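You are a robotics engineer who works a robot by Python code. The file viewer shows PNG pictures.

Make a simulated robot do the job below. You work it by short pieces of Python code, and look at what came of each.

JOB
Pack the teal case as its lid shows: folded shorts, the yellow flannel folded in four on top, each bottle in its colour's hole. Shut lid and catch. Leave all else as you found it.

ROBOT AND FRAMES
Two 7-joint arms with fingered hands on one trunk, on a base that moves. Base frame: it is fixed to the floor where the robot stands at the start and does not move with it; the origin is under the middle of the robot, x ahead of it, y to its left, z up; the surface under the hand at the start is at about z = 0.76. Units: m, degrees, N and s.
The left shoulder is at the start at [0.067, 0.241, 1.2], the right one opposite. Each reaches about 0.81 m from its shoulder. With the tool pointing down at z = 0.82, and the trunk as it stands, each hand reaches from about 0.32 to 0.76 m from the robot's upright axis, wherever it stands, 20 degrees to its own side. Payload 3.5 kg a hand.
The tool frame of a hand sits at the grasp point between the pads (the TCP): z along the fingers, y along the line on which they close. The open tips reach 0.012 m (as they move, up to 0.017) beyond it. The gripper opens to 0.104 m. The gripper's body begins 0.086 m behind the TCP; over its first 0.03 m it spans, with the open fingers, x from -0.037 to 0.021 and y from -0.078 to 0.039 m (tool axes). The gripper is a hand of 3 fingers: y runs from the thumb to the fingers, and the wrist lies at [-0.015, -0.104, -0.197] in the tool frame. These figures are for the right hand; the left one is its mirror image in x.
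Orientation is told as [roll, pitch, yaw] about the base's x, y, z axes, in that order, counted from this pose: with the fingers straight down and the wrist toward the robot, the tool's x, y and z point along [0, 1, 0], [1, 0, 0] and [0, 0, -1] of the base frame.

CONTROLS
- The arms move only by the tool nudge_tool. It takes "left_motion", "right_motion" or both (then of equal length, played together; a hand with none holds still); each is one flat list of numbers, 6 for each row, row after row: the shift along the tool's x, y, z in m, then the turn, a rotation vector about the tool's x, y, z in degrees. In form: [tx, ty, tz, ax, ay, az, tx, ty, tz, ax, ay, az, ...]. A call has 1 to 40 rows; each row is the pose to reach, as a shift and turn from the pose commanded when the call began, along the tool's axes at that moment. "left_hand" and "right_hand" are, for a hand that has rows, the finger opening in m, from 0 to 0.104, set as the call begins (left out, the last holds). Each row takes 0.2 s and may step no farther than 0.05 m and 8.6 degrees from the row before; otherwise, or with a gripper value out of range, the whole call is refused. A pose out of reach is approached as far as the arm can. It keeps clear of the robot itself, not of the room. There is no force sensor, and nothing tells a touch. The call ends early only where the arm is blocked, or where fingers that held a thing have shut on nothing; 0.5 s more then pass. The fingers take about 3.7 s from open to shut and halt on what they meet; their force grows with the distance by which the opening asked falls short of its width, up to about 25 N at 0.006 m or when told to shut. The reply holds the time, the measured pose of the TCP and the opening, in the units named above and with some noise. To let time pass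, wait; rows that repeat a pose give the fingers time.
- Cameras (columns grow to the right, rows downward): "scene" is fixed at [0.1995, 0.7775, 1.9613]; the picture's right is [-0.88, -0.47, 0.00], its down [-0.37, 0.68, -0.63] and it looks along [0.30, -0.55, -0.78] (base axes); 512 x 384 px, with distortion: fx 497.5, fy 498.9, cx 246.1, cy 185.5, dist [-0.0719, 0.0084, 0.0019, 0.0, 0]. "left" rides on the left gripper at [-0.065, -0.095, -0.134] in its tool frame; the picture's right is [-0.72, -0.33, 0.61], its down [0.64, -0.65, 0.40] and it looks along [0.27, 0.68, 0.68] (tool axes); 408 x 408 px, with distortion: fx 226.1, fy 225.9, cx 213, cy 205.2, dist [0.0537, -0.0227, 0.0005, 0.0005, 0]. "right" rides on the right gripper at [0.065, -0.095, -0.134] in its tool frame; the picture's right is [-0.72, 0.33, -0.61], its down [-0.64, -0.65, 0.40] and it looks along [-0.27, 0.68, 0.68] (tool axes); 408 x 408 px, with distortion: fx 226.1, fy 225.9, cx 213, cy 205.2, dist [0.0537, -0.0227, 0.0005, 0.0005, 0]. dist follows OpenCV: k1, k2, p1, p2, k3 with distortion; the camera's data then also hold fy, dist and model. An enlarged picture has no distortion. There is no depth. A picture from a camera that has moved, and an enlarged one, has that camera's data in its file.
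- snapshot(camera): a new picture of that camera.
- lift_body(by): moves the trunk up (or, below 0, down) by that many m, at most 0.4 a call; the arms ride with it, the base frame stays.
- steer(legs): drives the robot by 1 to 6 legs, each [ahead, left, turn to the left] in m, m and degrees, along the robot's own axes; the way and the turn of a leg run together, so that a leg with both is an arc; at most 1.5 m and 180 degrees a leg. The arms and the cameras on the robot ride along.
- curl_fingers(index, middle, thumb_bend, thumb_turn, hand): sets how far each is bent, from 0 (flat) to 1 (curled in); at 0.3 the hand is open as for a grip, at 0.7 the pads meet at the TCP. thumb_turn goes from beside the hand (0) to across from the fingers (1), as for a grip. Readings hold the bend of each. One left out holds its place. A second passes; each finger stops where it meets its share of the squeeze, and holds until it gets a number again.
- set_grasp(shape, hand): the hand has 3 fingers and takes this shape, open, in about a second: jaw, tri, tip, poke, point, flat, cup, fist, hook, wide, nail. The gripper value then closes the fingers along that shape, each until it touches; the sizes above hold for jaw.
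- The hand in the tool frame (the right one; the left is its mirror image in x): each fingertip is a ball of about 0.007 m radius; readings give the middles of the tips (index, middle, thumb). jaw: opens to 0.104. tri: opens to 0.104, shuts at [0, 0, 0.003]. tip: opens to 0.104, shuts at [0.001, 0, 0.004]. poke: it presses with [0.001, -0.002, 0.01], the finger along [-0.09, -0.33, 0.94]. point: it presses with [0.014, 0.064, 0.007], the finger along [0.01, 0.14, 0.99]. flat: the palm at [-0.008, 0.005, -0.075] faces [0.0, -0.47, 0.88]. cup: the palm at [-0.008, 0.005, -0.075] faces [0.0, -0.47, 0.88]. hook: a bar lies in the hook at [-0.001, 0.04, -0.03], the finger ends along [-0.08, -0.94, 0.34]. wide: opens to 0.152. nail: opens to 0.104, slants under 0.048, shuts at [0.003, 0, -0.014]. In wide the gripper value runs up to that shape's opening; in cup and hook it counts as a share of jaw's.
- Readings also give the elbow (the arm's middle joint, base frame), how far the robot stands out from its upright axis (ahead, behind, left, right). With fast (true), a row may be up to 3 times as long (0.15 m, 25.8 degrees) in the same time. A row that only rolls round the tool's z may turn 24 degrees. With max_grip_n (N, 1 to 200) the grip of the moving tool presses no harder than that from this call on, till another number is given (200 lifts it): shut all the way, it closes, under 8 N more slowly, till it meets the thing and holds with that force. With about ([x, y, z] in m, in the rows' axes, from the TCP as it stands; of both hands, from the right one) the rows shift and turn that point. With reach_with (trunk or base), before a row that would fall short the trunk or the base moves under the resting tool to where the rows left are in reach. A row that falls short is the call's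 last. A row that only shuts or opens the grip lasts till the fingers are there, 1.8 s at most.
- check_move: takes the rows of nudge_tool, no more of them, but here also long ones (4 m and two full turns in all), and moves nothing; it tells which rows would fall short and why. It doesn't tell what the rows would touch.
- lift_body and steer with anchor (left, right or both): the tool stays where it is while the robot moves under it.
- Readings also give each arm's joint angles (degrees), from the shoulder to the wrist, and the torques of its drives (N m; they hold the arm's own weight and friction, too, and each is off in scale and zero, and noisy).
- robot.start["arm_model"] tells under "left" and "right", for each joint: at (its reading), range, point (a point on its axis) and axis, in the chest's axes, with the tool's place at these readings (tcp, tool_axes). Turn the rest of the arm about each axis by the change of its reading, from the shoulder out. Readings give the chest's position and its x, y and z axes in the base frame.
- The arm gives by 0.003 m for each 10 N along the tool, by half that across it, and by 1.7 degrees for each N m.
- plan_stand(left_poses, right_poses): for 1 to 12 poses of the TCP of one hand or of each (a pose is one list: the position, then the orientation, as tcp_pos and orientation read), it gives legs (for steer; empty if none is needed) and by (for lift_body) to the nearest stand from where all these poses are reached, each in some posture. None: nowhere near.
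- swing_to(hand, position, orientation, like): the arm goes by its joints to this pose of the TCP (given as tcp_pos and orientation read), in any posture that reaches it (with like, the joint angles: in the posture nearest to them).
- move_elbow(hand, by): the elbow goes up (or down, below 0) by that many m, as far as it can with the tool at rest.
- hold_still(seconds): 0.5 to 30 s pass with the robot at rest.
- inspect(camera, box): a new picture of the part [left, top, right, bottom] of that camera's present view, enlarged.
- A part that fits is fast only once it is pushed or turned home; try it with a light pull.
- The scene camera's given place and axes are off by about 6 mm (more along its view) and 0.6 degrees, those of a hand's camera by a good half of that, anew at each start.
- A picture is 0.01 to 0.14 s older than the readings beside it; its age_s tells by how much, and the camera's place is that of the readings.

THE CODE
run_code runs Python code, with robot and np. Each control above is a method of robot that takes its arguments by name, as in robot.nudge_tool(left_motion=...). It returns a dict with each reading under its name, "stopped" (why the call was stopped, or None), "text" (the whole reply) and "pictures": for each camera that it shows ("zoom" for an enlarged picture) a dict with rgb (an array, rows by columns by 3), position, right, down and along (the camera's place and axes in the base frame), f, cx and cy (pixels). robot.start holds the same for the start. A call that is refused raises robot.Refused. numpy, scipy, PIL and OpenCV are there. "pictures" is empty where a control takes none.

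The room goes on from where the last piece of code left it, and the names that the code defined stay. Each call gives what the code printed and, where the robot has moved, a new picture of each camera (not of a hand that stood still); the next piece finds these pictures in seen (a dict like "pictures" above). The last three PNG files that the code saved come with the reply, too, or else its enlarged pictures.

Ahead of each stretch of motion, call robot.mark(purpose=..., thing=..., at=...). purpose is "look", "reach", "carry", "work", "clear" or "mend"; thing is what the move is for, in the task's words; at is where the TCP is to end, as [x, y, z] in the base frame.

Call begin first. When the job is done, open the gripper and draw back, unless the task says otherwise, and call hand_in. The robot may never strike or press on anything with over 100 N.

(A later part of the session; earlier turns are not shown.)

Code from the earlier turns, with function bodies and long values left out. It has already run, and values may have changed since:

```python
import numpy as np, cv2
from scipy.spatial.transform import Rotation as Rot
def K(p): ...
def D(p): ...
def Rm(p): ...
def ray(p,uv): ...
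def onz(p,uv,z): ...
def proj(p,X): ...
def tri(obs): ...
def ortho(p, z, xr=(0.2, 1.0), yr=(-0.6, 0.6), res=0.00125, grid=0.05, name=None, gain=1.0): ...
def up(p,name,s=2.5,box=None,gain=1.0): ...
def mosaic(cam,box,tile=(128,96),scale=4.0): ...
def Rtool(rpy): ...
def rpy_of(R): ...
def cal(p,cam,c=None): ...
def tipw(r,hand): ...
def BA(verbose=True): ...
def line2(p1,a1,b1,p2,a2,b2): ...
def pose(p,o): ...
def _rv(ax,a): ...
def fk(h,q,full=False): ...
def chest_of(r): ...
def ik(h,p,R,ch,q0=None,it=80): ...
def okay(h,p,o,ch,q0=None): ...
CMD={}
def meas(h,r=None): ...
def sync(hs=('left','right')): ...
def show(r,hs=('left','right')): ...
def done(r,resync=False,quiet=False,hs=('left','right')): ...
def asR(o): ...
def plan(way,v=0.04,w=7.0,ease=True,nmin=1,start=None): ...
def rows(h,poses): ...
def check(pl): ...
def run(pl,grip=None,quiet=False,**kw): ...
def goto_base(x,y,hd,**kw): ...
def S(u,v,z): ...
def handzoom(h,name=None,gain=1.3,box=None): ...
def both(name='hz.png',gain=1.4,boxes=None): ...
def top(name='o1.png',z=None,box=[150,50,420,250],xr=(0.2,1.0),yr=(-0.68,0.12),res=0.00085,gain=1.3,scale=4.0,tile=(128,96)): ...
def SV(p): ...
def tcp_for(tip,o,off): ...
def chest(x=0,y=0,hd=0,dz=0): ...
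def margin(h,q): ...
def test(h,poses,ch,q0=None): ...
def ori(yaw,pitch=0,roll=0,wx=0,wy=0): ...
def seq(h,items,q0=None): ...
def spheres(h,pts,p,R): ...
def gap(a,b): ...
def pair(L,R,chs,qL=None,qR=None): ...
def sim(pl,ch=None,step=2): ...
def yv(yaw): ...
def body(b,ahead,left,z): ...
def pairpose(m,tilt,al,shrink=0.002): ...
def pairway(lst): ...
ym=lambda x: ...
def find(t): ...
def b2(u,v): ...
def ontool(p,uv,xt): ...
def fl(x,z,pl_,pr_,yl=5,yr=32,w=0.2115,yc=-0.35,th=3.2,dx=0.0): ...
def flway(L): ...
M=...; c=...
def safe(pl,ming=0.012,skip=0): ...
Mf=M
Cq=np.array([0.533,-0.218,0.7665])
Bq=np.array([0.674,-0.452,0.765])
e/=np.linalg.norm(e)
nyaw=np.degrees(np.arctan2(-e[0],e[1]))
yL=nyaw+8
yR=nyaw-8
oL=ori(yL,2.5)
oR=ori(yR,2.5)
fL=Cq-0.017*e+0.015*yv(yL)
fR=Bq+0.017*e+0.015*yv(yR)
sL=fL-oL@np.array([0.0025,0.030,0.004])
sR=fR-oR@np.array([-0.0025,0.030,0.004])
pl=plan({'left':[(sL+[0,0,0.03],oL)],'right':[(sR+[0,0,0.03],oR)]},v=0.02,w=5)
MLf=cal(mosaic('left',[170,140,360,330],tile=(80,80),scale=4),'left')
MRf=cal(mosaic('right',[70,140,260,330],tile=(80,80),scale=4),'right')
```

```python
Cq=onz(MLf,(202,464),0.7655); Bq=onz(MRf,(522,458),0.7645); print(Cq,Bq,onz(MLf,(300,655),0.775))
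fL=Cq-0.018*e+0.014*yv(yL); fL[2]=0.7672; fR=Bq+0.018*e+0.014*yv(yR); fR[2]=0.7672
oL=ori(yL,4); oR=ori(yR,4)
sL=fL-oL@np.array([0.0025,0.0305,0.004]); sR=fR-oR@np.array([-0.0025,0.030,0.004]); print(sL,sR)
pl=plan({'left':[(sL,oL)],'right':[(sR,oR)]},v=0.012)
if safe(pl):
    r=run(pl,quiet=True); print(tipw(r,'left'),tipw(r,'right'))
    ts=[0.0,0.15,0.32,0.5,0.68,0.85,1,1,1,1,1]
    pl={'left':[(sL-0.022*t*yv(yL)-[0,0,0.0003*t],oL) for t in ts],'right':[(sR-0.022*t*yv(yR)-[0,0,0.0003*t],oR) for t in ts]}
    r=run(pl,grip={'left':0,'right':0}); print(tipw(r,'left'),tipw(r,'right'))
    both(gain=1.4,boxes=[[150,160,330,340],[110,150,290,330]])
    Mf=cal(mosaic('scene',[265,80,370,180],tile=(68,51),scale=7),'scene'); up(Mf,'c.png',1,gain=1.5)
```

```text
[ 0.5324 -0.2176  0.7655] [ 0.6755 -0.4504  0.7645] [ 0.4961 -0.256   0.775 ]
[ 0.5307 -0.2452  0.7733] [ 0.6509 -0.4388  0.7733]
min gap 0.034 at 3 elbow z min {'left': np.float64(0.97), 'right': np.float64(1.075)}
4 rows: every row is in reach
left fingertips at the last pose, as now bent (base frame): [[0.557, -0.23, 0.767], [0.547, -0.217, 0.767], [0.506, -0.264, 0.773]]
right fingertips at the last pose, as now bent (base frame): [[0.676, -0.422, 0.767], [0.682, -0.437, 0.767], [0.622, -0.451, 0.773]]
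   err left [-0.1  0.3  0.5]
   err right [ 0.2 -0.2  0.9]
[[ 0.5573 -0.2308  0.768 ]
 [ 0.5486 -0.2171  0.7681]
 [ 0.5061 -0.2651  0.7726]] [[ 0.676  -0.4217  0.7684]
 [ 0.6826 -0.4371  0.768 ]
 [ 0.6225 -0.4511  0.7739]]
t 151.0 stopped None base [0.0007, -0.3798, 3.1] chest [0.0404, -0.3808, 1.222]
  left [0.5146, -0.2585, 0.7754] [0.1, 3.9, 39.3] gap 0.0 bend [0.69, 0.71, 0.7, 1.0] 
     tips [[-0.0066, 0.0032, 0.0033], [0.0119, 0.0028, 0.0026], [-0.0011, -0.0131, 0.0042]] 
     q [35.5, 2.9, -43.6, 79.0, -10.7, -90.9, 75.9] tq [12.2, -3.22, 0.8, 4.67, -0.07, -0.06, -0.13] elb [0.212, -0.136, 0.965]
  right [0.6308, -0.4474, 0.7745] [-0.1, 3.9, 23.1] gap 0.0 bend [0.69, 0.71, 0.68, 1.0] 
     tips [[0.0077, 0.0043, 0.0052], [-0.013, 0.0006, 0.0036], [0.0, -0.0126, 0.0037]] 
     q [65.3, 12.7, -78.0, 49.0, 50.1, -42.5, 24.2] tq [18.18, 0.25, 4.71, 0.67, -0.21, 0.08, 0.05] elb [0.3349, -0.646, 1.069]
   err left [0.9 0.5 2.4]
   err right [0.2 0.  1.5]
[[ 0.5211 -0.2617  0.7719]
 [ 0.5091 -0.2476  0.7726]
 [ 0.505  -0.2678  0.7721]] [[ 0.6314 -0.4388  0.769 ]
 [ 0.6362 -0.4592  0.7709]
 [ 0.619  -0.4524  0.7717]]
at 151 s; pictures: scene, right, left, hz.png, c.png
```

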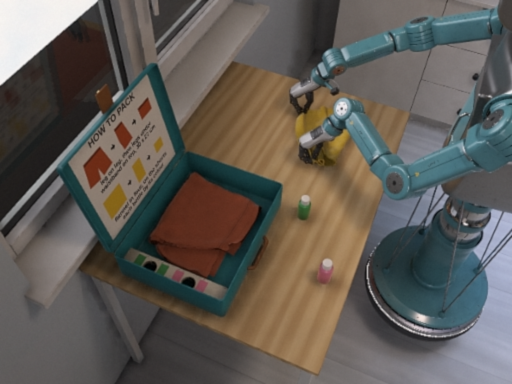

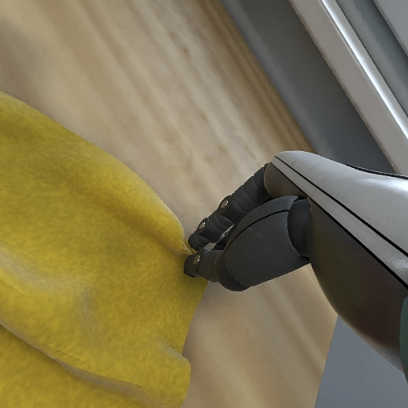

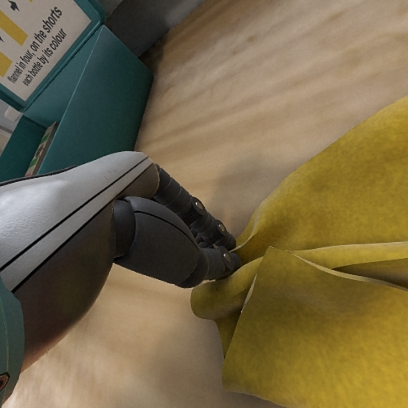

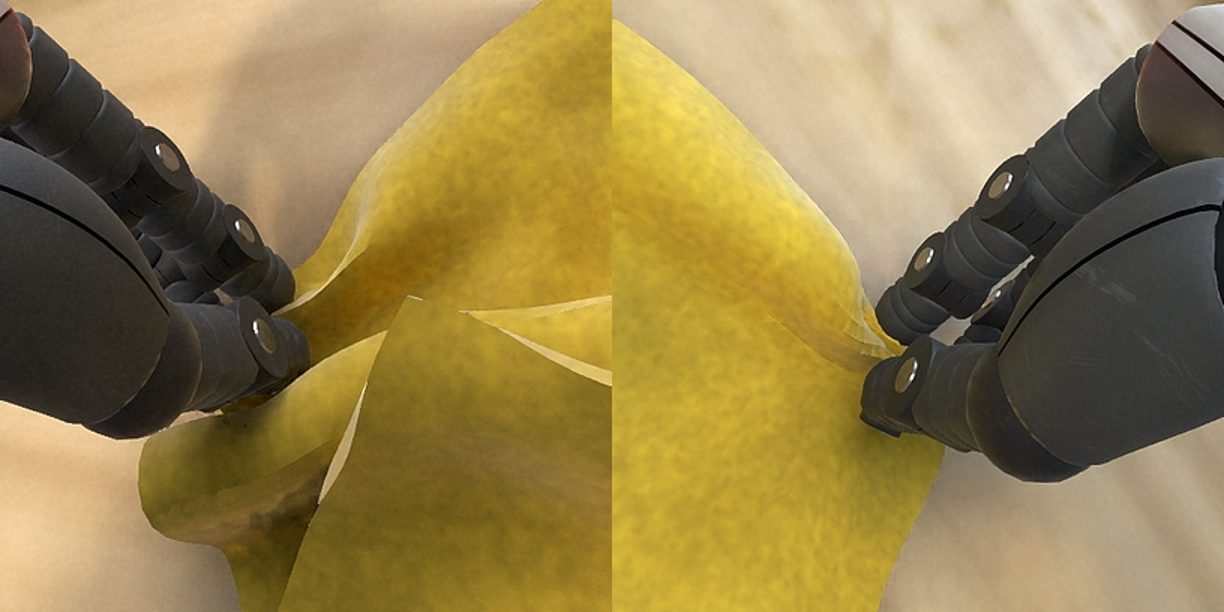

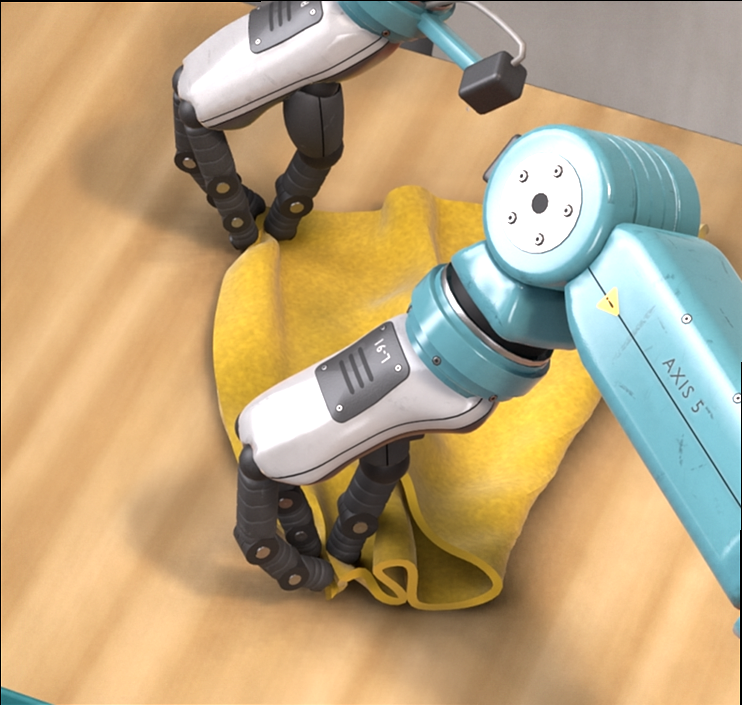

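```python
def fl2(m,th,pt,w=0.212,toe=6):
    u=yv(th); v=np.array([-u[1],u[0],0]); m=np.array(m,float)
    return (m+v*w/2,ori(th+toe,pt)),(m-v*w/2,ori(th-toe,pt))
def flway2(L):
    z_=[fl2(*a) for a in L]; return {'left':[a for a,b in z_],'right':[b for a,b in z_]}
robot.mark(purpose='work',thing='yellow flannel',at=[0.63,-0.245,1.08])
pl=plan(flway2([((0.565,-0.357,0.84),30,0,0.216,7),((0.565,-0.357,0.95),22,-10,0.213,5),((0.63,-0.35,1.08),4,-22,0.212,3)]),v=0.02,w=4)
if safe(pl):
    r=run(pl)
    both(gain=1.5,boxes=[[130,130,408,408],[0,90,318,408]])
    Mf=cal(mosaic('scene',[240,20,380,180],tile=(85,64),scale=5.5),'scene'); up(Mf,'c.png',1,gain=1.5)
```

```text
min gap 0.022 at 6 elbow z min {'left': np.float64(0.965), 'right': np.float64(1.071)}
19 rows: every row is in reach
left fingertips at the last pose, as now bent (base frame): [[0.627, -0.249, 1.078], [0.624, -0.231, 1.078], [0.612, -0.246, 1.072]]
right fingertips at the last pose, as now bent (base frame): [[0.643, -0.448, 1.077], [0.64, -0.468, 1.077], [0.627, -0.456, 1.072]]
t 155.3 stopped None base [0.0007, -0.3798, 3.1] chest [0.0408, -0.3808, 1.2219]
  left [0.6228, -0.244, 1.0806] [0.0, -21.7, 7.2] gap 0.0 bend [0.68, 0.72, 0.69, 1.0] 
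     tips [[-0.0061, 0.0032, 0.0053], [0.0114, 0.0012, 0.0028], [-0.0018, -0.0118, 0.004]] 
     q [60.2, 11.6, -38.7, 99.5, 3.0, -90.6, 41.8] tq [18.48, -1.36, 2.23, 4.89, -0.54, 0.42, 0.0] elb [0.3, -0.083, 1.06]
  right [0.6374, -0.4554, 1.0804] [0.0, -21.8, 0.9] gap 0.0 bend [0.7, 0.71, 0.68, 1.0] 
     tips [[0.0082, 0.0031, 0.0039], [-0.0123, 0.0032, 0.0037], [-0.0007, -0.0058, 0.0014]] 
     q [79.5, 26.3, -66.5, 99.0, 22.8, -82.5, 64.3] tq [18.59, 0.99, 8.58, 1.02, -0.94, 0.44, 0.08] elb [0.351, -0.716, 1.148]
   err left [0.2 0.3 0.6]
   err right [0.  0.3 0.4]
at 156 s; pictures: scene, right, left, hz.png, c.png
```

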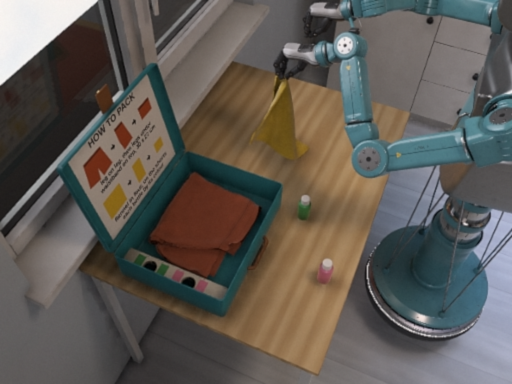

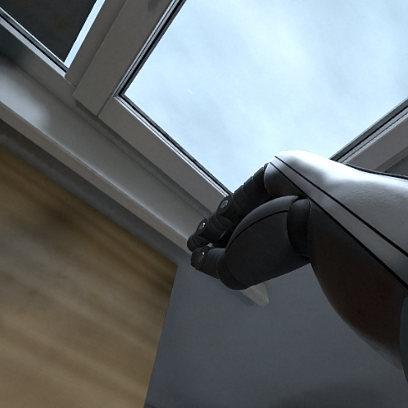

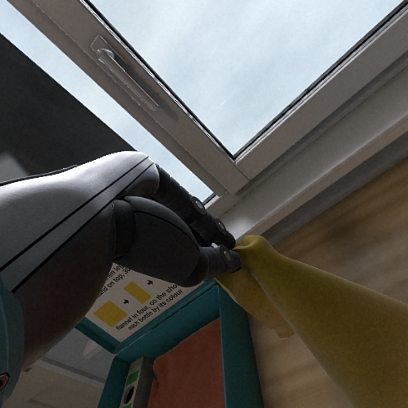

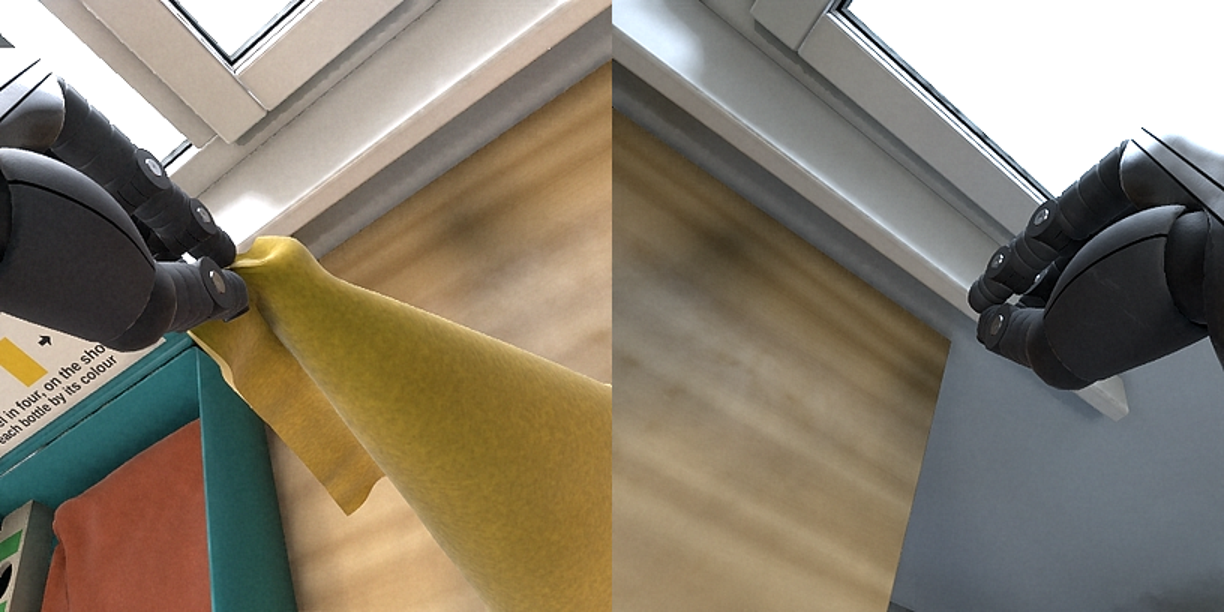

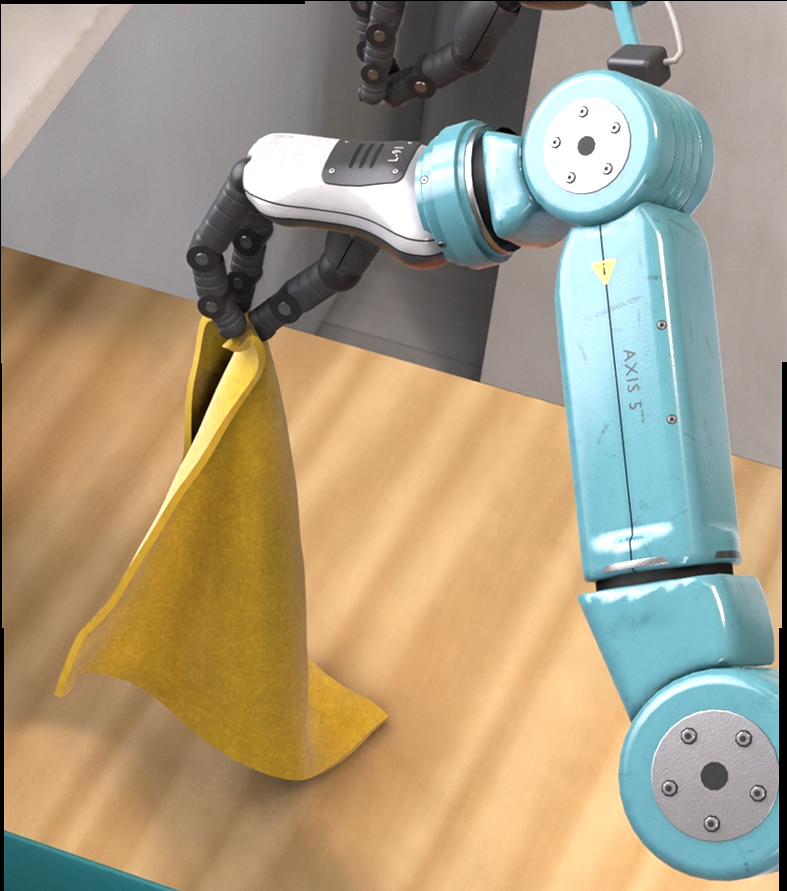

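```python
MLf=cal(mosaic('left',[170,200,408,408],tile=(100,100),scale=3.6),'left'); up(MLf,'ml.png',1,gain=1.8)
a=cal(robot.inspect(camera='left',box=[130,130,408,408])['pictures']['zoom'],'left')
print('D?',tri([(a,(350/1.5,515/1.5)),(Mf,(60,695))]),'A',onz(Mf,(388,716),0.765),onz(Mf,(300,778),0.765))
```

```text
D? (array([ 0.664 , -0.1534,  0.8484]), array([0.0155, 0.0155])) A [ 0.5367 -0.3064  0.765 ] [ 0.5623 -0.2367  0.765 ]
at 158 s; pictures: ml.png
```

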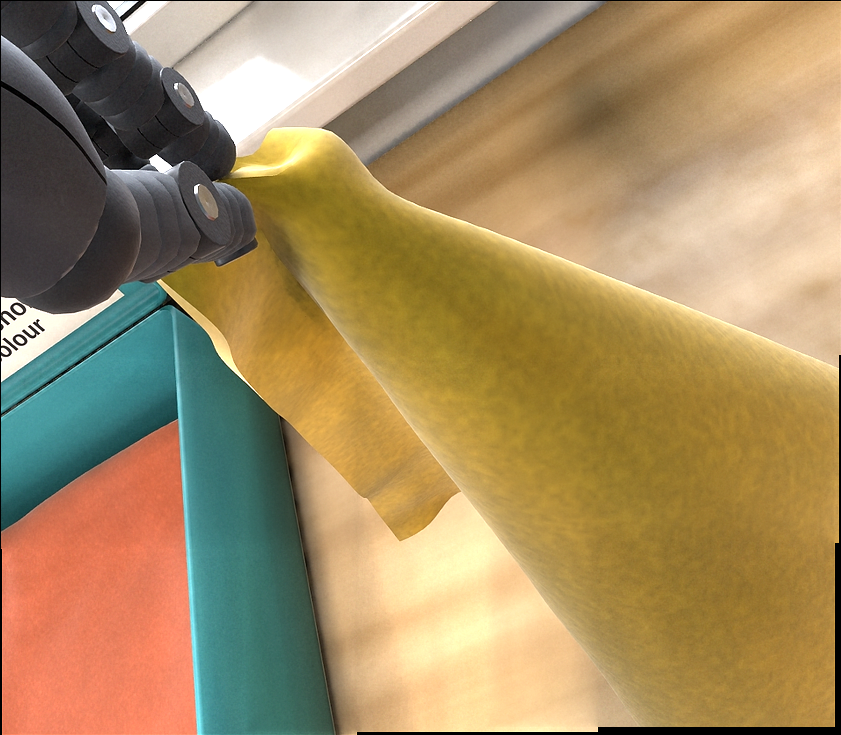

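```python
Mf=cal(mosaic('scene',[240,50,325,175],tile=(85,64),scale=6),'scene'); up(Mf,'c.png',1,gain=1.5)
MLf=cal(mosaic('left',[200,220,408,408],tile=(100,100),scale=3.6),'left'); up(MLf,'ml.png',1,gain=1.8)
```

```text
at 158 s; pictures: c.png, ml.png
```

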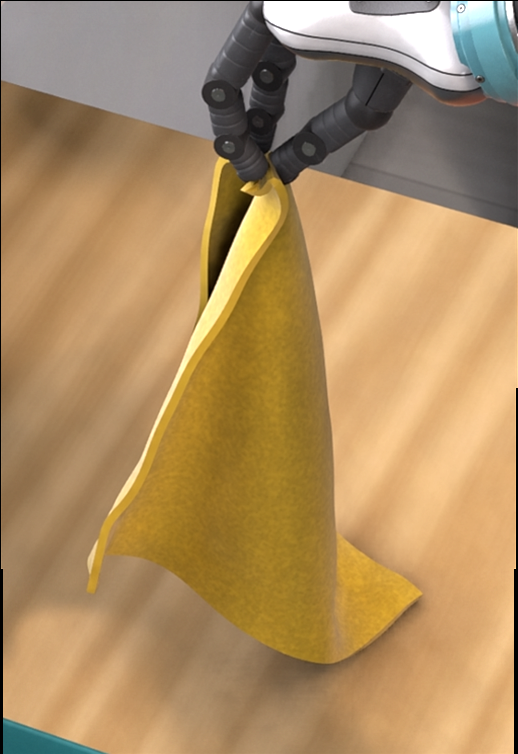

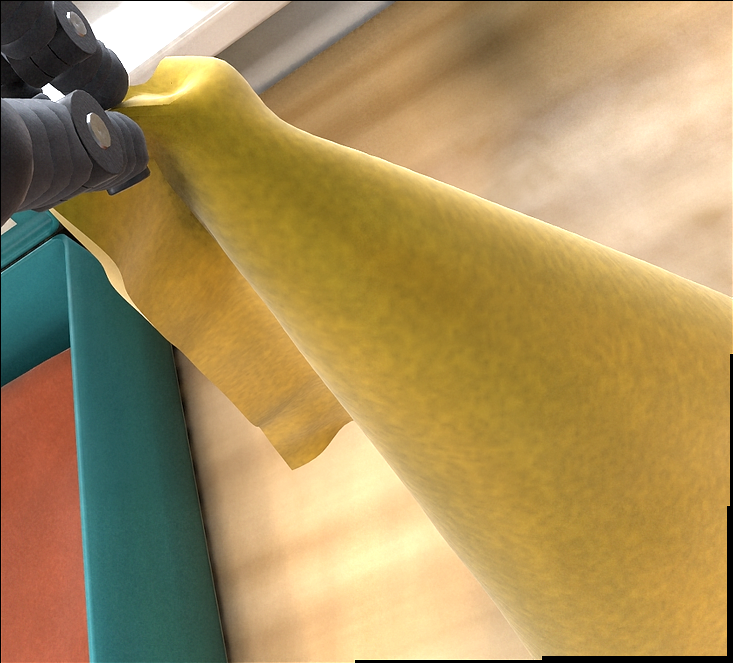

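```python
print('D',tri([(MLf,(293,469)),(Mf,(92,592))]))
print('edge',line2(Mf,(240,290),(150,455),MLf,(135,305),(255,422)))
for z in (1.05,1.0,0.97): print('far edge',onz(Mf,(205,295),z))
```

```text
D (array([ 0.6607, -0.1522,  0.8486]), array([0.0004, 0.0004]))
edge [array([ 0.6174, -0.2131,  1.0209]), array([ 0.6446, -0.1795,  0.9296])]
far edge [ 0.617  -0.1719  1.05  ]
far edge [ 0.6399 -0.2239  1.    ]
far edge [ 0.6537 -0.2551  0.97  ]
at 158 s; pictures: none, as the robot has not moved
```

```python
robot.mark(purpose='mend',thing='yellow flannel',at=[0.59,-0.37,0.93])
pl=plan({'left':[((0.60,-0.245,1.14),ori(-15,-22)),((0.56,-0.25,1.17),ori(-68,-18))],'right':[((0.625,-0.50,1.03),ori(5,-12,30)),((0.60,-0.50,0.96),ori(10,-5,62))]},v=0.03,w=5)
if safe(pl):
    r=run(pl,grip={'right':0.06})
```

```text
min gap 0.042 at 0 elbow z min {'left': np.float64(1.061), 'right': np.float64(1.045)}
19 rows: every row is in reach
left fingertips at the last pose, as now bent (base frame): [[0.556, -0.257, 1.167], [0.571, -0.247, 1.168], [0.554, -0.241, 1.163]]
right fingertips at the last pose, as now bent (base frame): [[0.601, -0.493, 0.965], [0.603, -0.501, 0.948], [0.594, -0.5, 0.958]]
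t 162.2 stopped None base [0.0007, -0.3798, 3.1] chest [0.0405, -0.3809, 1.223]
  left [0.5597, -0.2499, 1.1702] [0.2, -18.1, -68.0] gap 0.0 bend [0.67, 0.73, 0.7, 1.0] 
     tips [[-0.0054, 0.005, 0.0052], [0.0112, -0.0013, 0.0026], [-0.0042, -0.0107, 0.004]] 
     q [73.7, 19.8, -22.1, 81.0, 79.2, -91.6, -28.6] tq [21.09, 0.19, 2.34, 3.61, 0.32, 0.38, -0.08] elb [0.318, -0.034, 1.134]
  right [0.6005, -0.5006, 0.9603] [61.9, -5.0, 9.8] gap 0.058 bend [0.47, 0.47, 0.5, 1.0] 
     tips [[0.0069, 0.0369, 0.0043], [-0.0116, 0.0368, 0.004], [-0.0001, -0.0374, 0.002]] 
     q [46.9, 39.2, -42.2, 75.5, 111.3, -39.0, 3.3] tq [16.51, 3.67, 7.12, 2.39, 0.31, 0.34, 0.07] elb [0.257, -0.786, 1.047]
   err left [-0.3  0.1  0.2]
   err right [ 0.5 -0.6  0.3]
at 162 s; pictures: scene, right, left
```

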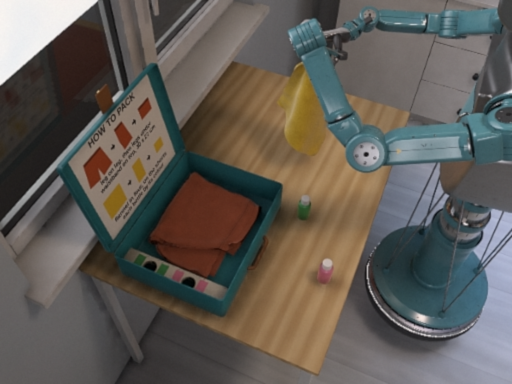

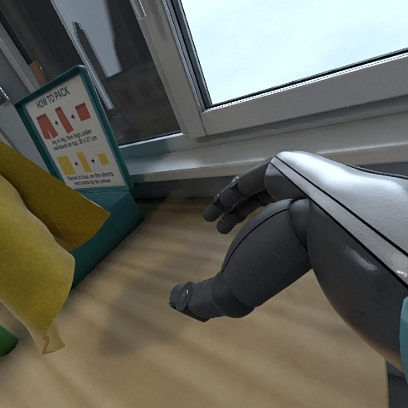

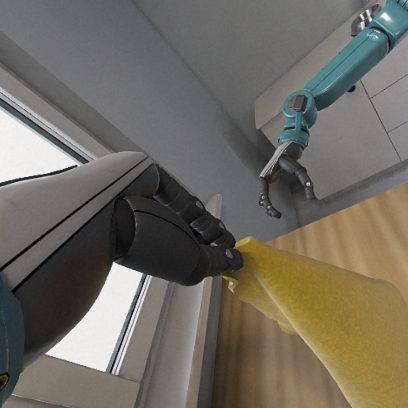

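```python
MRf=cal(mosaic('right',[0,120,150,380],tile=(90,90),scale=3.8),'right'); up(MRf,'mr.png',1,gain=1.9)
MLf=cal(mosaic('left',[210,210,408,408],tile=(100,100),scale=3.6),'left'); up(MLf,'ml.png',1,gain=1.5)
Mf=cal(mosaic('scene',[260,40,345,170],tile=(85,64),scale=6),'scene'); up(Mf,'c.png',1,gain=1.5)
```

```text
at 164 s; pictures: mr.png, ml.png, c.png
```

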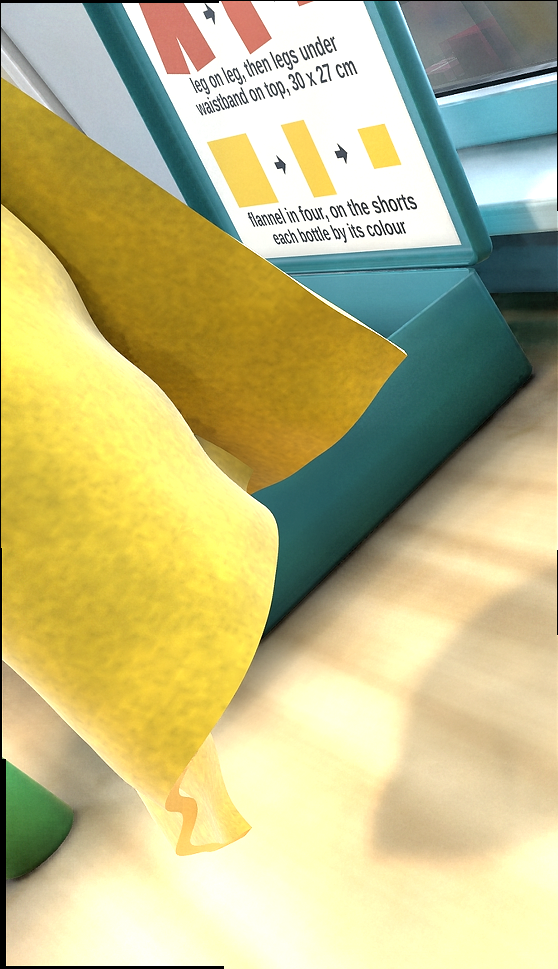

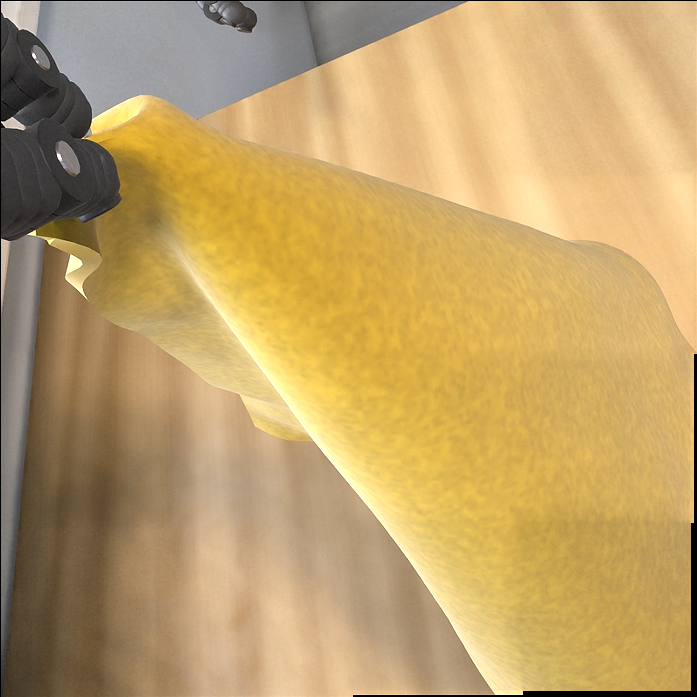

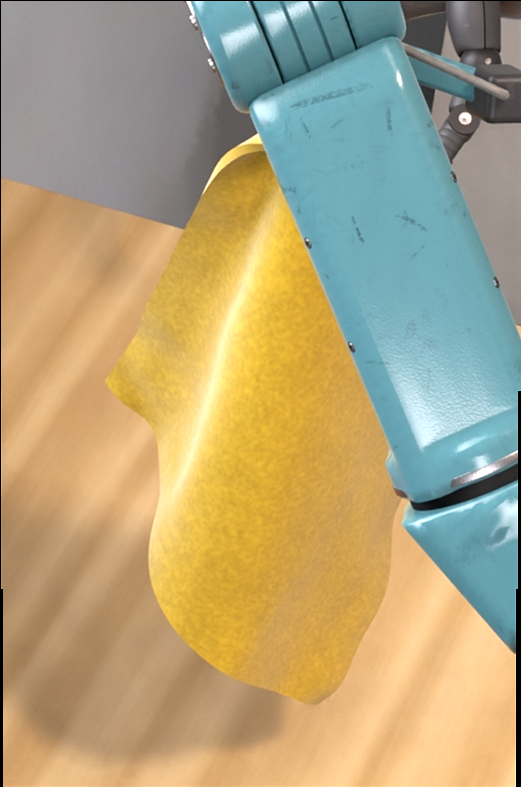

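```python
Dq=tri([(MRf,(406,353)),(Mf,(106,380))]); print('D',Dq)
E1=line2(MRf,(330,302),(200,213),Mf,(135,338),(190,225)); print('CD edge',E1)
E2=line2(MRf,(380,390),(345,437),Mf,(110,385),(150,420)); print('DA edge',E2)
print('A',tri([(MRf,(180,855)),(Mf,(318,704))]))
d1=E1[1]-Dq[0]; d1/=np.linalg.norm(d1); d2=E2[1]-Dq[0]; d2/=np.linalg.norm(d2); n=np.cross(d1,d2); print(d1,d2,np.degrees(np.arccos(d1@d2)),n/np.linalg.norm(n))
```

```text
D (array([ 0.6508, -0.2773,  0.9385]), array([0.0005, 0.0005]))
CD edge [array([ 0.6372, -0.2783,  0.9727]), array([ 0.6221, -0.2703,  1.0198])]
DA edge [array([ 0.6346, -0.2744,  0.9316]), array([ 0.6147, -0.2711,  0.9241])]
A (array([ 0.4943, -0.2315,  0.8179]), array([0.0065, 0.0065]))
[-0.3326  0.0807  0.9396] [-0.917   0.1571 -0.3666] 91.5303381000586 [-0.1772 -0.9839  0.0218]
at 164 s; pictures: none, as the robot has not moved
```

```python
Dn=np.array([0.545,-0.3235,0.9385]); oR=ori(35,0,70)
tgt=Dn+0.024*oR[:,0]+0.020*oR[:,2]; print(tgt,oR[:,2],oR[:,0])
pl=plan({'left':[((0.50,-0.24,1.17),ori(-113,-18))],'right':[(tgt-0.09*oR[:,2],oR)]},v=0.02,w=4.5)
if safe(pl):
    r=run(pl)
```

```text
[ 0.5295 -0.3014  0.9542] [-0.539   0.7698 -0.342 ] [-0.1962  0.2802  0.9397]
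min gap 0.215 at 11 elbow z min {'left': np.float64(1.136), 'right': np.float64(1.047)}
12 rows: every row is in reach
left fingertips at the last pose, as now bent (base frame): [[0.492, -0.243, 1.167], [0.51, -0.244, 1.168], [0.5, -0.229, 1.163]]
right fingertips at the last pose, as now bent (base frame): [[0.605, -0.344, 0.989], [0.608, -0.349, 0.973], [0.546, -0.391, 0.984]]
t 166.3 stopped None base [0.0007, -0.3798, 3.1] chest [0.0407, -0.3807, 1.2223]
  left [0.4997, -0.2394, 1.1698] [0.0, -18.1, -112.9] gap 0.0 bend [0.67, 0.73, 0.7, 0.99] 
     tips [[-0.0054, 0.005, 0.0052], [0.0107, -0.0023, 0.0013], [-0.0054, -0.0105, 0.0036]] 
     q [88.7, 20.7, -43.3, 55.7, 115.3, -109.1, -66.5] tq [22.15, 1.08, 2.3, 2.91, 0.52, 0.15, -0.09] elb [0.332, -0.037, 1.201]
  right [0.5775, -0.3703, 0.9851] [69.8, -0.2, 34.9] gap 0.058 bend [0.47, 0.47, 0.5, 1.0] 
     tips [[0.0069, 0.0369, 0.0043], [-0.0116, 0.0368, 0.004], [-0.0001, -0.0374, 0.002]] 
     q [63.0, 14.8, -45.5, 44.2, 117.7, -66.0, -8.4] tq [20.46, 1.25, 4.83, 2.54, 0.63, 0.1, 0.09] elb [0.334, -0.664, 1.073]
   err left [-0.3  0.6 -0.2]
   err right [-0.5  0.4  0.1]
at 166 s; pictures: scene, right, left
```

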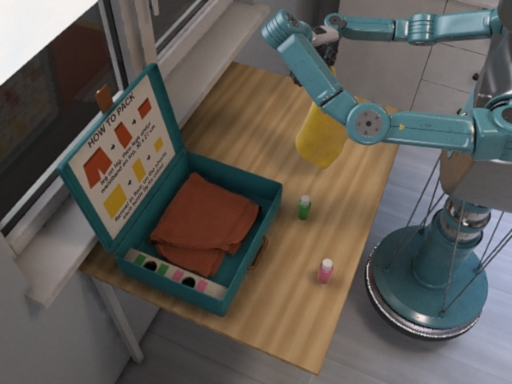

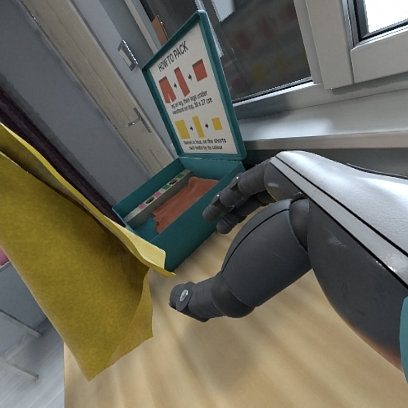

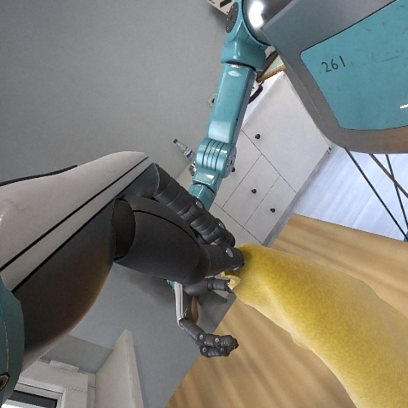

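```python
MRf=cal(mosaic('right',[0,120,240,380],tile=(90,90),scale=3.6),'right'); up(MRf,'mr.png',1,gain=1.6)
MLf=cal(mosaic('left',[200,200,408,408],tile=(100,100),scale=3.6),'left'); up(MLf,'ml.png',1,gain=1.5)
Mf=cal(mosaic('scene',[280,40,385,180],tile=(85,64),scale=6),'scene'); up(Mf,'c.png',1,gain=1.5)
```

```text
at 168 s; pictures: mr.png, ml.png, c.png
```

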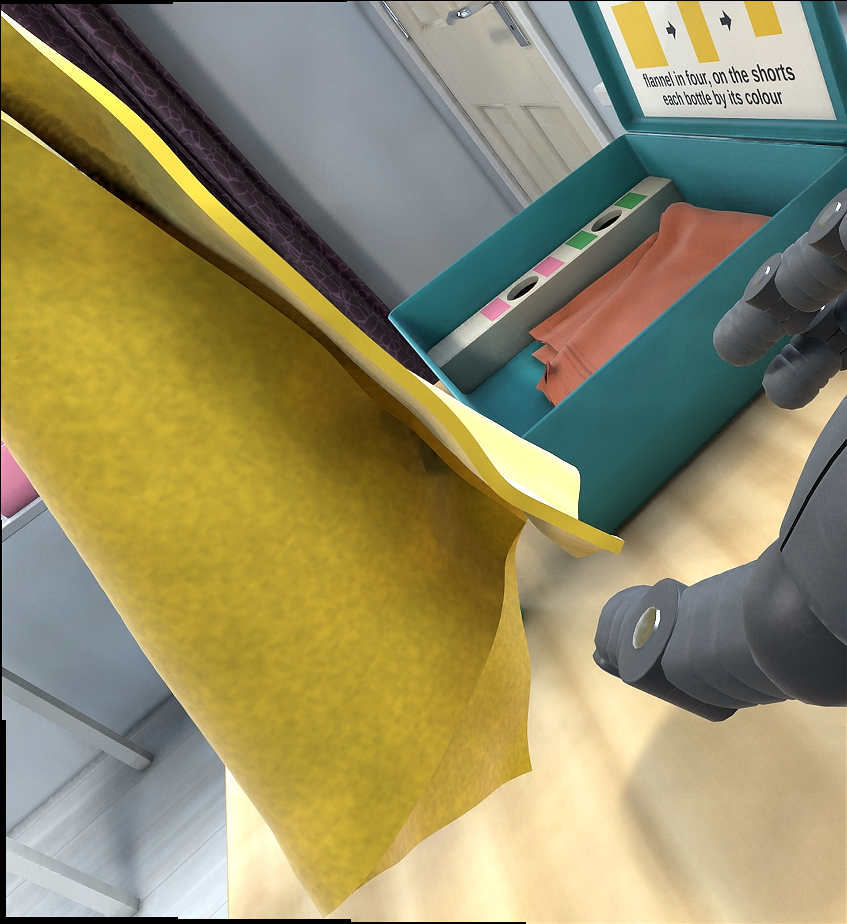

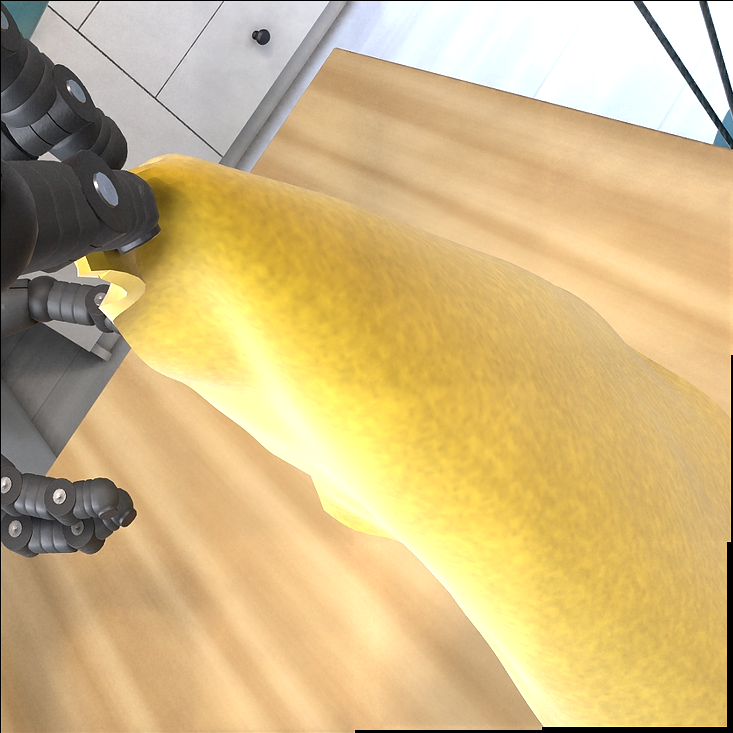

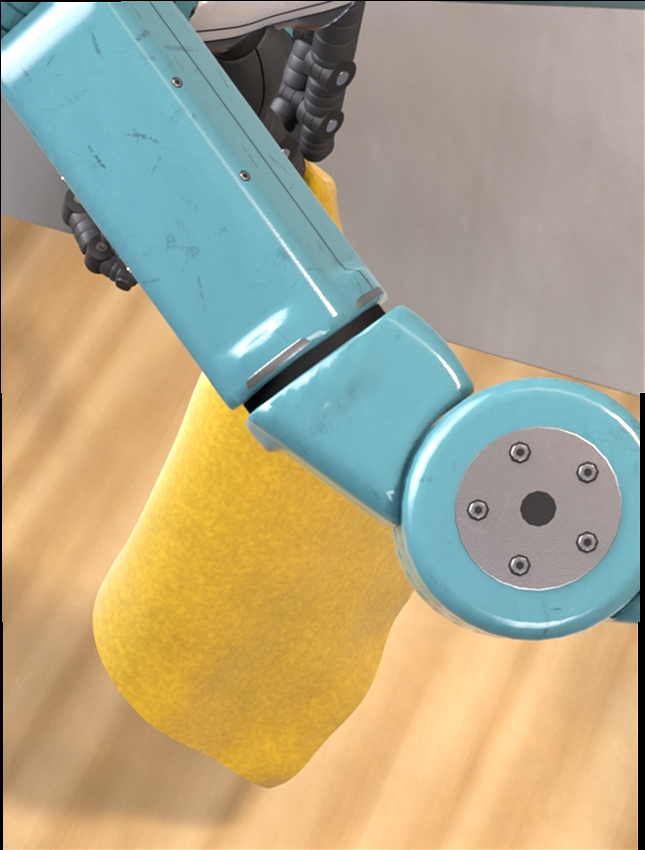

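```python
Dq=tri([(MRf,(622,543)),(MLf,(323,508))]); print('D',Dq)
apex=meas('left')[0]; print('dist D',np.linalg.norm(Dq[0]-apex))
o_,d_=ray(MRf,(525,518))
for t in np.arange(0.20,0.36,0.02): X=o_+t*d_; print(round(t,2),X,round(np.linalg.norm(X-apex),3), 'tool',CMD['right'][1].T@(X-CMD['right'][0]))
print('D in tool',CMD['right'][1].T@(Dq[0]-CMD['right'][0]))
E1=line2(MRf,(500,490),(300,295),MLf,(312,475),(190,388)); print('edge',E1,[CMD['right'][1].T@(x-CMD['right'][0]) for x in E1])
tmp=mosaic('right',[0,120,150,380],tile=(90,90),scale=3.8)
rp=find(162.2); pp,Rp_=meas('right',rp); pn,Rn=meas('right'); pl0,Rl0=meas('left',rp); pl1,Rl1=meas('left')
T=Rot.from_euler('z',-45,degrees=True).as_matrix()
old=dict(tmp); Rrel=Rp_@Rn.T
old['position']=pl1+T@(pp+Rrel@(tmp['position']-pn)-pl0)
for k in ('right','down','along'): old[k]=T@Rrel@tmp[k]
old=cal(old,'right')
print('D by old view',tri([(old,(406,353)),(MRf,(622,543))]))
for uv in [(250,465),(200,437),(250,490)]: print('B?',uv,tri([(old,uv),(MRf,(525,518))]))
```

```text
D (array([ 0.5492, -0.3008,  0.9345]), array([0.0002, 0.0002]))
dist D 0.24813437857652929
0.2 [ 0.5393 -0.3404  0.9879] 0.212 tool [ 0.0188 -0.0143  0.0431]
0.22 [ 0.5372 -0.3234  0.9776] 0.213 tool [ 0.0143 -0.0063  0.0609]
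0.24 [ 0.5351 -0.3064  0.9673] 0.216 tool [0.0098 0.0017 0.0787]
0.26 [ 0.533  -0.2894  0.957 ] 0.221 tool [0.0053 0.0097 0.0964]
0.28 [ 0.5309 -0.2724  0.9467] 0.228 tool [0.0008 0.0177 0.1142]
0.3 [ 0.5287 -0.2554  0.9364] 0.236 tool [-0.0037  0.0258  0.1319]
0.32 [ 0.5266 -0.2384  0.926 ] 0.245 tool [-0.0082  0.0338  0.1497]
0.34 [ 0.5245 -0.2214  0.9157] 0.256 tool [-0.0128  0.0418  0.1675]
D in tool [-0.0222  0.0165  0.0866]
edge [array([ 0.5205, -0.1844,  0.9121]), array([ 0.5207, -0.2066,  1.0307])] [array([-0.005 ,  0.0598,  0.1993]), array([0.1002, 0.0472, 0.1416])]
D by old view (array([ 0.5497, -0.3183,  0.9404]), array([0.0058, 0.0058]))
B? (250, 465) (array([ 0.5279, -0.253 ,  0.9298]), array([0.0044, 0.0044]))
B? (200, 437) (array([ 0.5284, -0.2501,  0.9397]), array([0.0056, 0.0056]))
B? (250, 490) (array([ 0.5267, -0.246 ,  0.9226]), array([0.0069, 0.0069]))
at 168 s; pictures: 905_zoom.png, 906_zoom.png, 907_zoom.png
```

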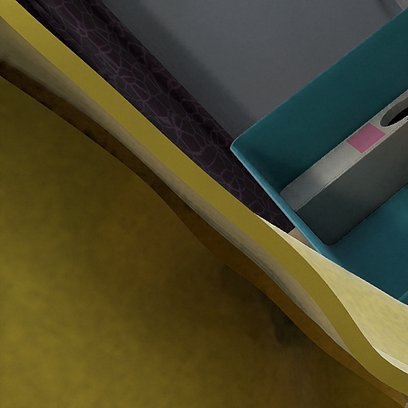

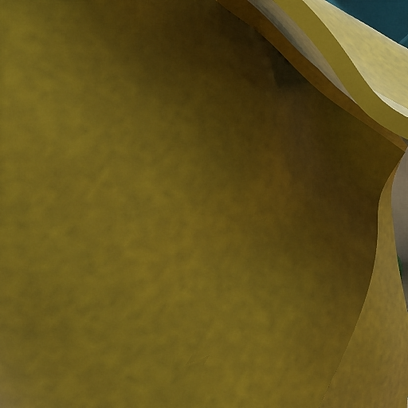

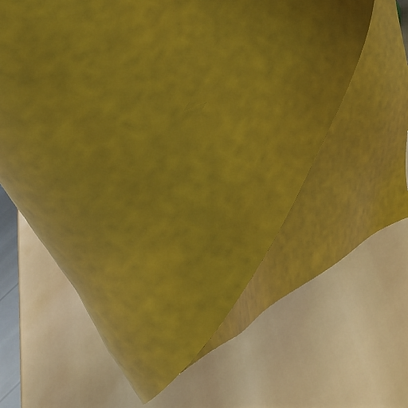

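```python
oR=ori(23,0,70); tgt=np.array([0.538,-0.277,0.950])
pl=plan({'right':[(tgt-0.045*oR[:,2],oR),(tgt,oR)]},v=0.018,w=4)
if safe(pl):
    r=run(pl)
    a=cal(robot.inspect(camera='right',box=[100,150,280,330])['pictures']['zoom'],'right'); up(a,'a.png',2,gain=1.7)
    b=cal(robot.inspect(camera='left',box=[220,280,340,400])['pictures']['zoom'],'left'); up(b,'b.png',2,gain=1.3)
```

```text
min gap 0.178 at 7 elbow z min {'left': np.float64(1.202), 'right': np.float64(1.022)}
8 rows: every row is in reach
right fingertips at the last pose, as now bent (base frame): [[0.57, -0.257, 0.954], [0.572, -0.262, 0.938], [0.502, -0.29, 0.949]]
t 169.6 stopped None base [0.0007, -0.3798, 3.1] chest [0.0406, -0.3809, 1.2225]
  right [0.5378, -0.2773, 0.9497] [69.9, -0.1, 23.1] gap 0.058 bend [0.47, 0.47, 0.5, 1.0] 
     tips [[0.0069, 0.0369, 0.0043], [-0.0116, 0.0368, 0.004], [-0.0001, -0.0374, 0.002]] 
     q [52.1, 15.8, -55.0, 69.3, 105.5, -34.9, 11.4] tq [17.65, 0.44, 6.18, 2.76, 0.34, 0.32, 0.06] elb [0.299, -0.668, 1.024]
   err right [-0.2 -0.3 -0.3]
at 170 s; pictures: scene, right, a.png, b.png
```

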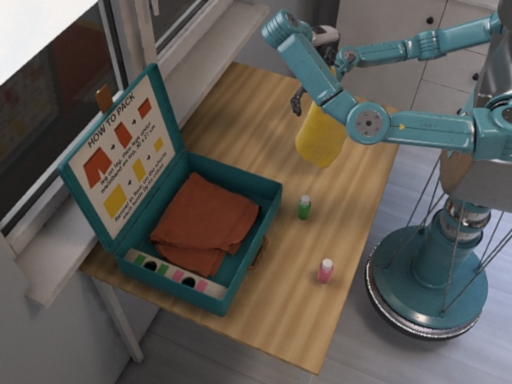

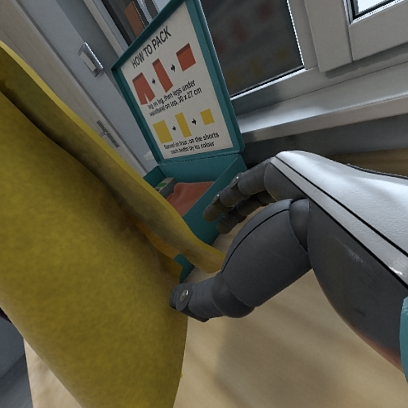

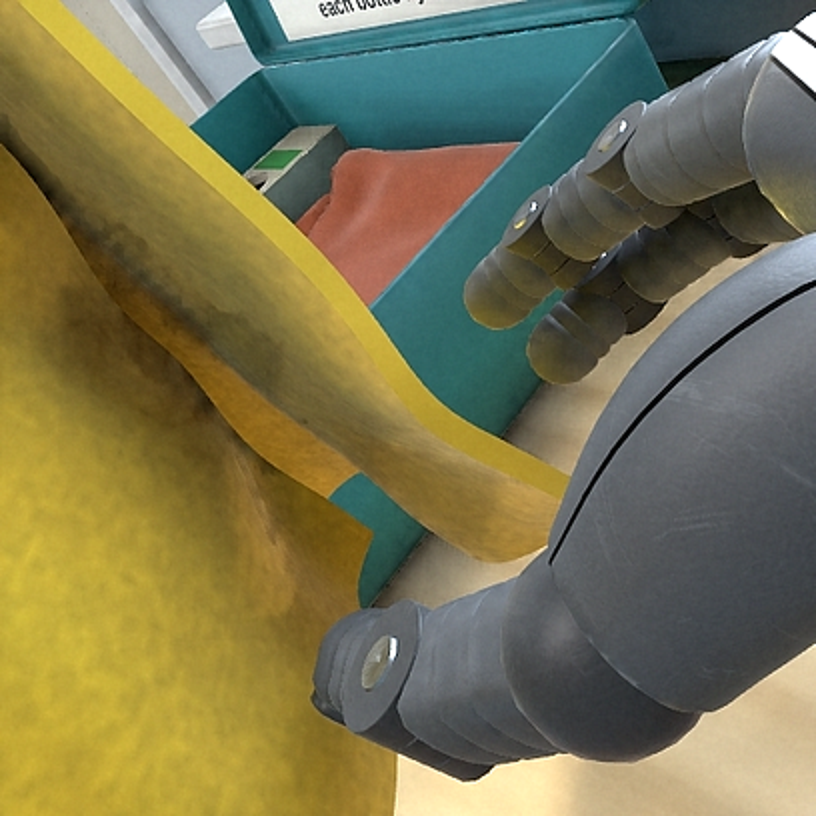

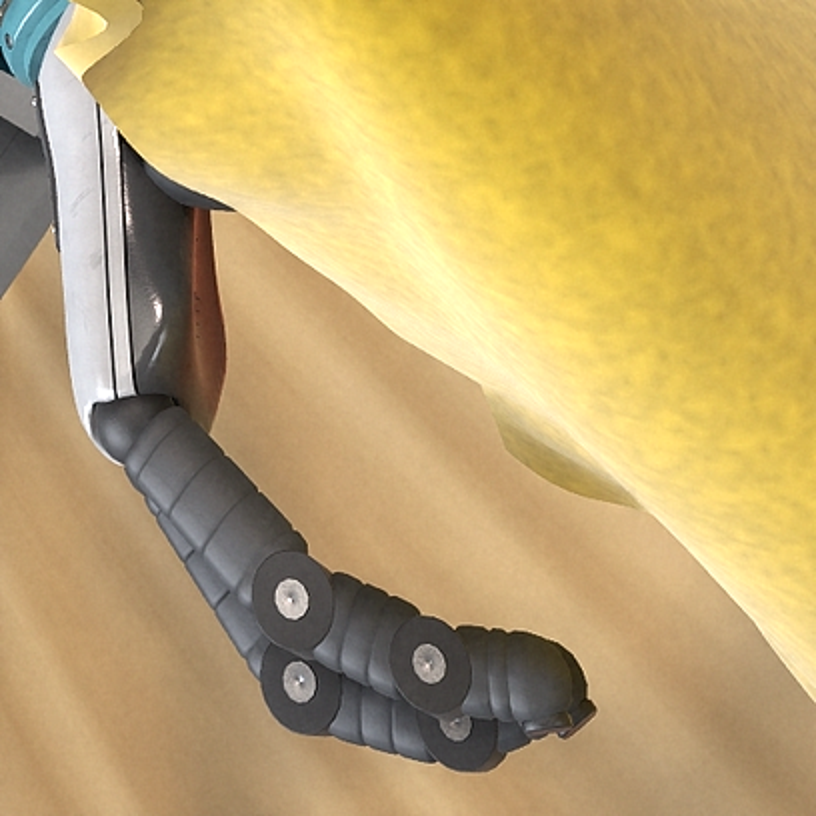

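```python
r=run({'right':[CMD['right']]*2},grip={'right':0})
if r['right_finger_gap']>0.006: r=run({'right':[CMD['right']]*4})
a=cal(robot.inspect(camera='right',box=[100,150,280,330])['pictures']['zoom'],'right'); up(a,'a.png',2,gain=1.7)
b=cal(robot.inspect(camera='left',box=[220,280,340,400])['pictures']['zoom'],'left'); up(b,'b.png',2,gain=1.3)
print(np.linalg.norm(meas('left')[0]-meas('right')[0]))
```

```text
t 172.3 stopped None base [0.0007, -0.3798, 3.1] chest [0.0407, -0.3809, 1.2225]
  right [0.538, -0.2775, 0.9499] [69.9, -0.1, 23.1] gap 0.0 bend [0.7, 0.71, 0.7, 1.0] 
     tips [[0.0059, 0.003, 0.0038], [-0.0093, 0.0026, 0.0047], [0.0002, -0.0099, 0.0036]] 
     q [52.2, 15.8, -55.0, 69.3, 105.6, -34.9, 11.4] tq [17.93, 0.35, 6.27, 2.65, 0.32, 0.34, 0.07] elb [0.299, -0.668, 1.024]
   err right [ 0.  -0.5 -0.1]
0.22648542999495572
at 173 s; pictures: scene, right, a.png, b.png
```

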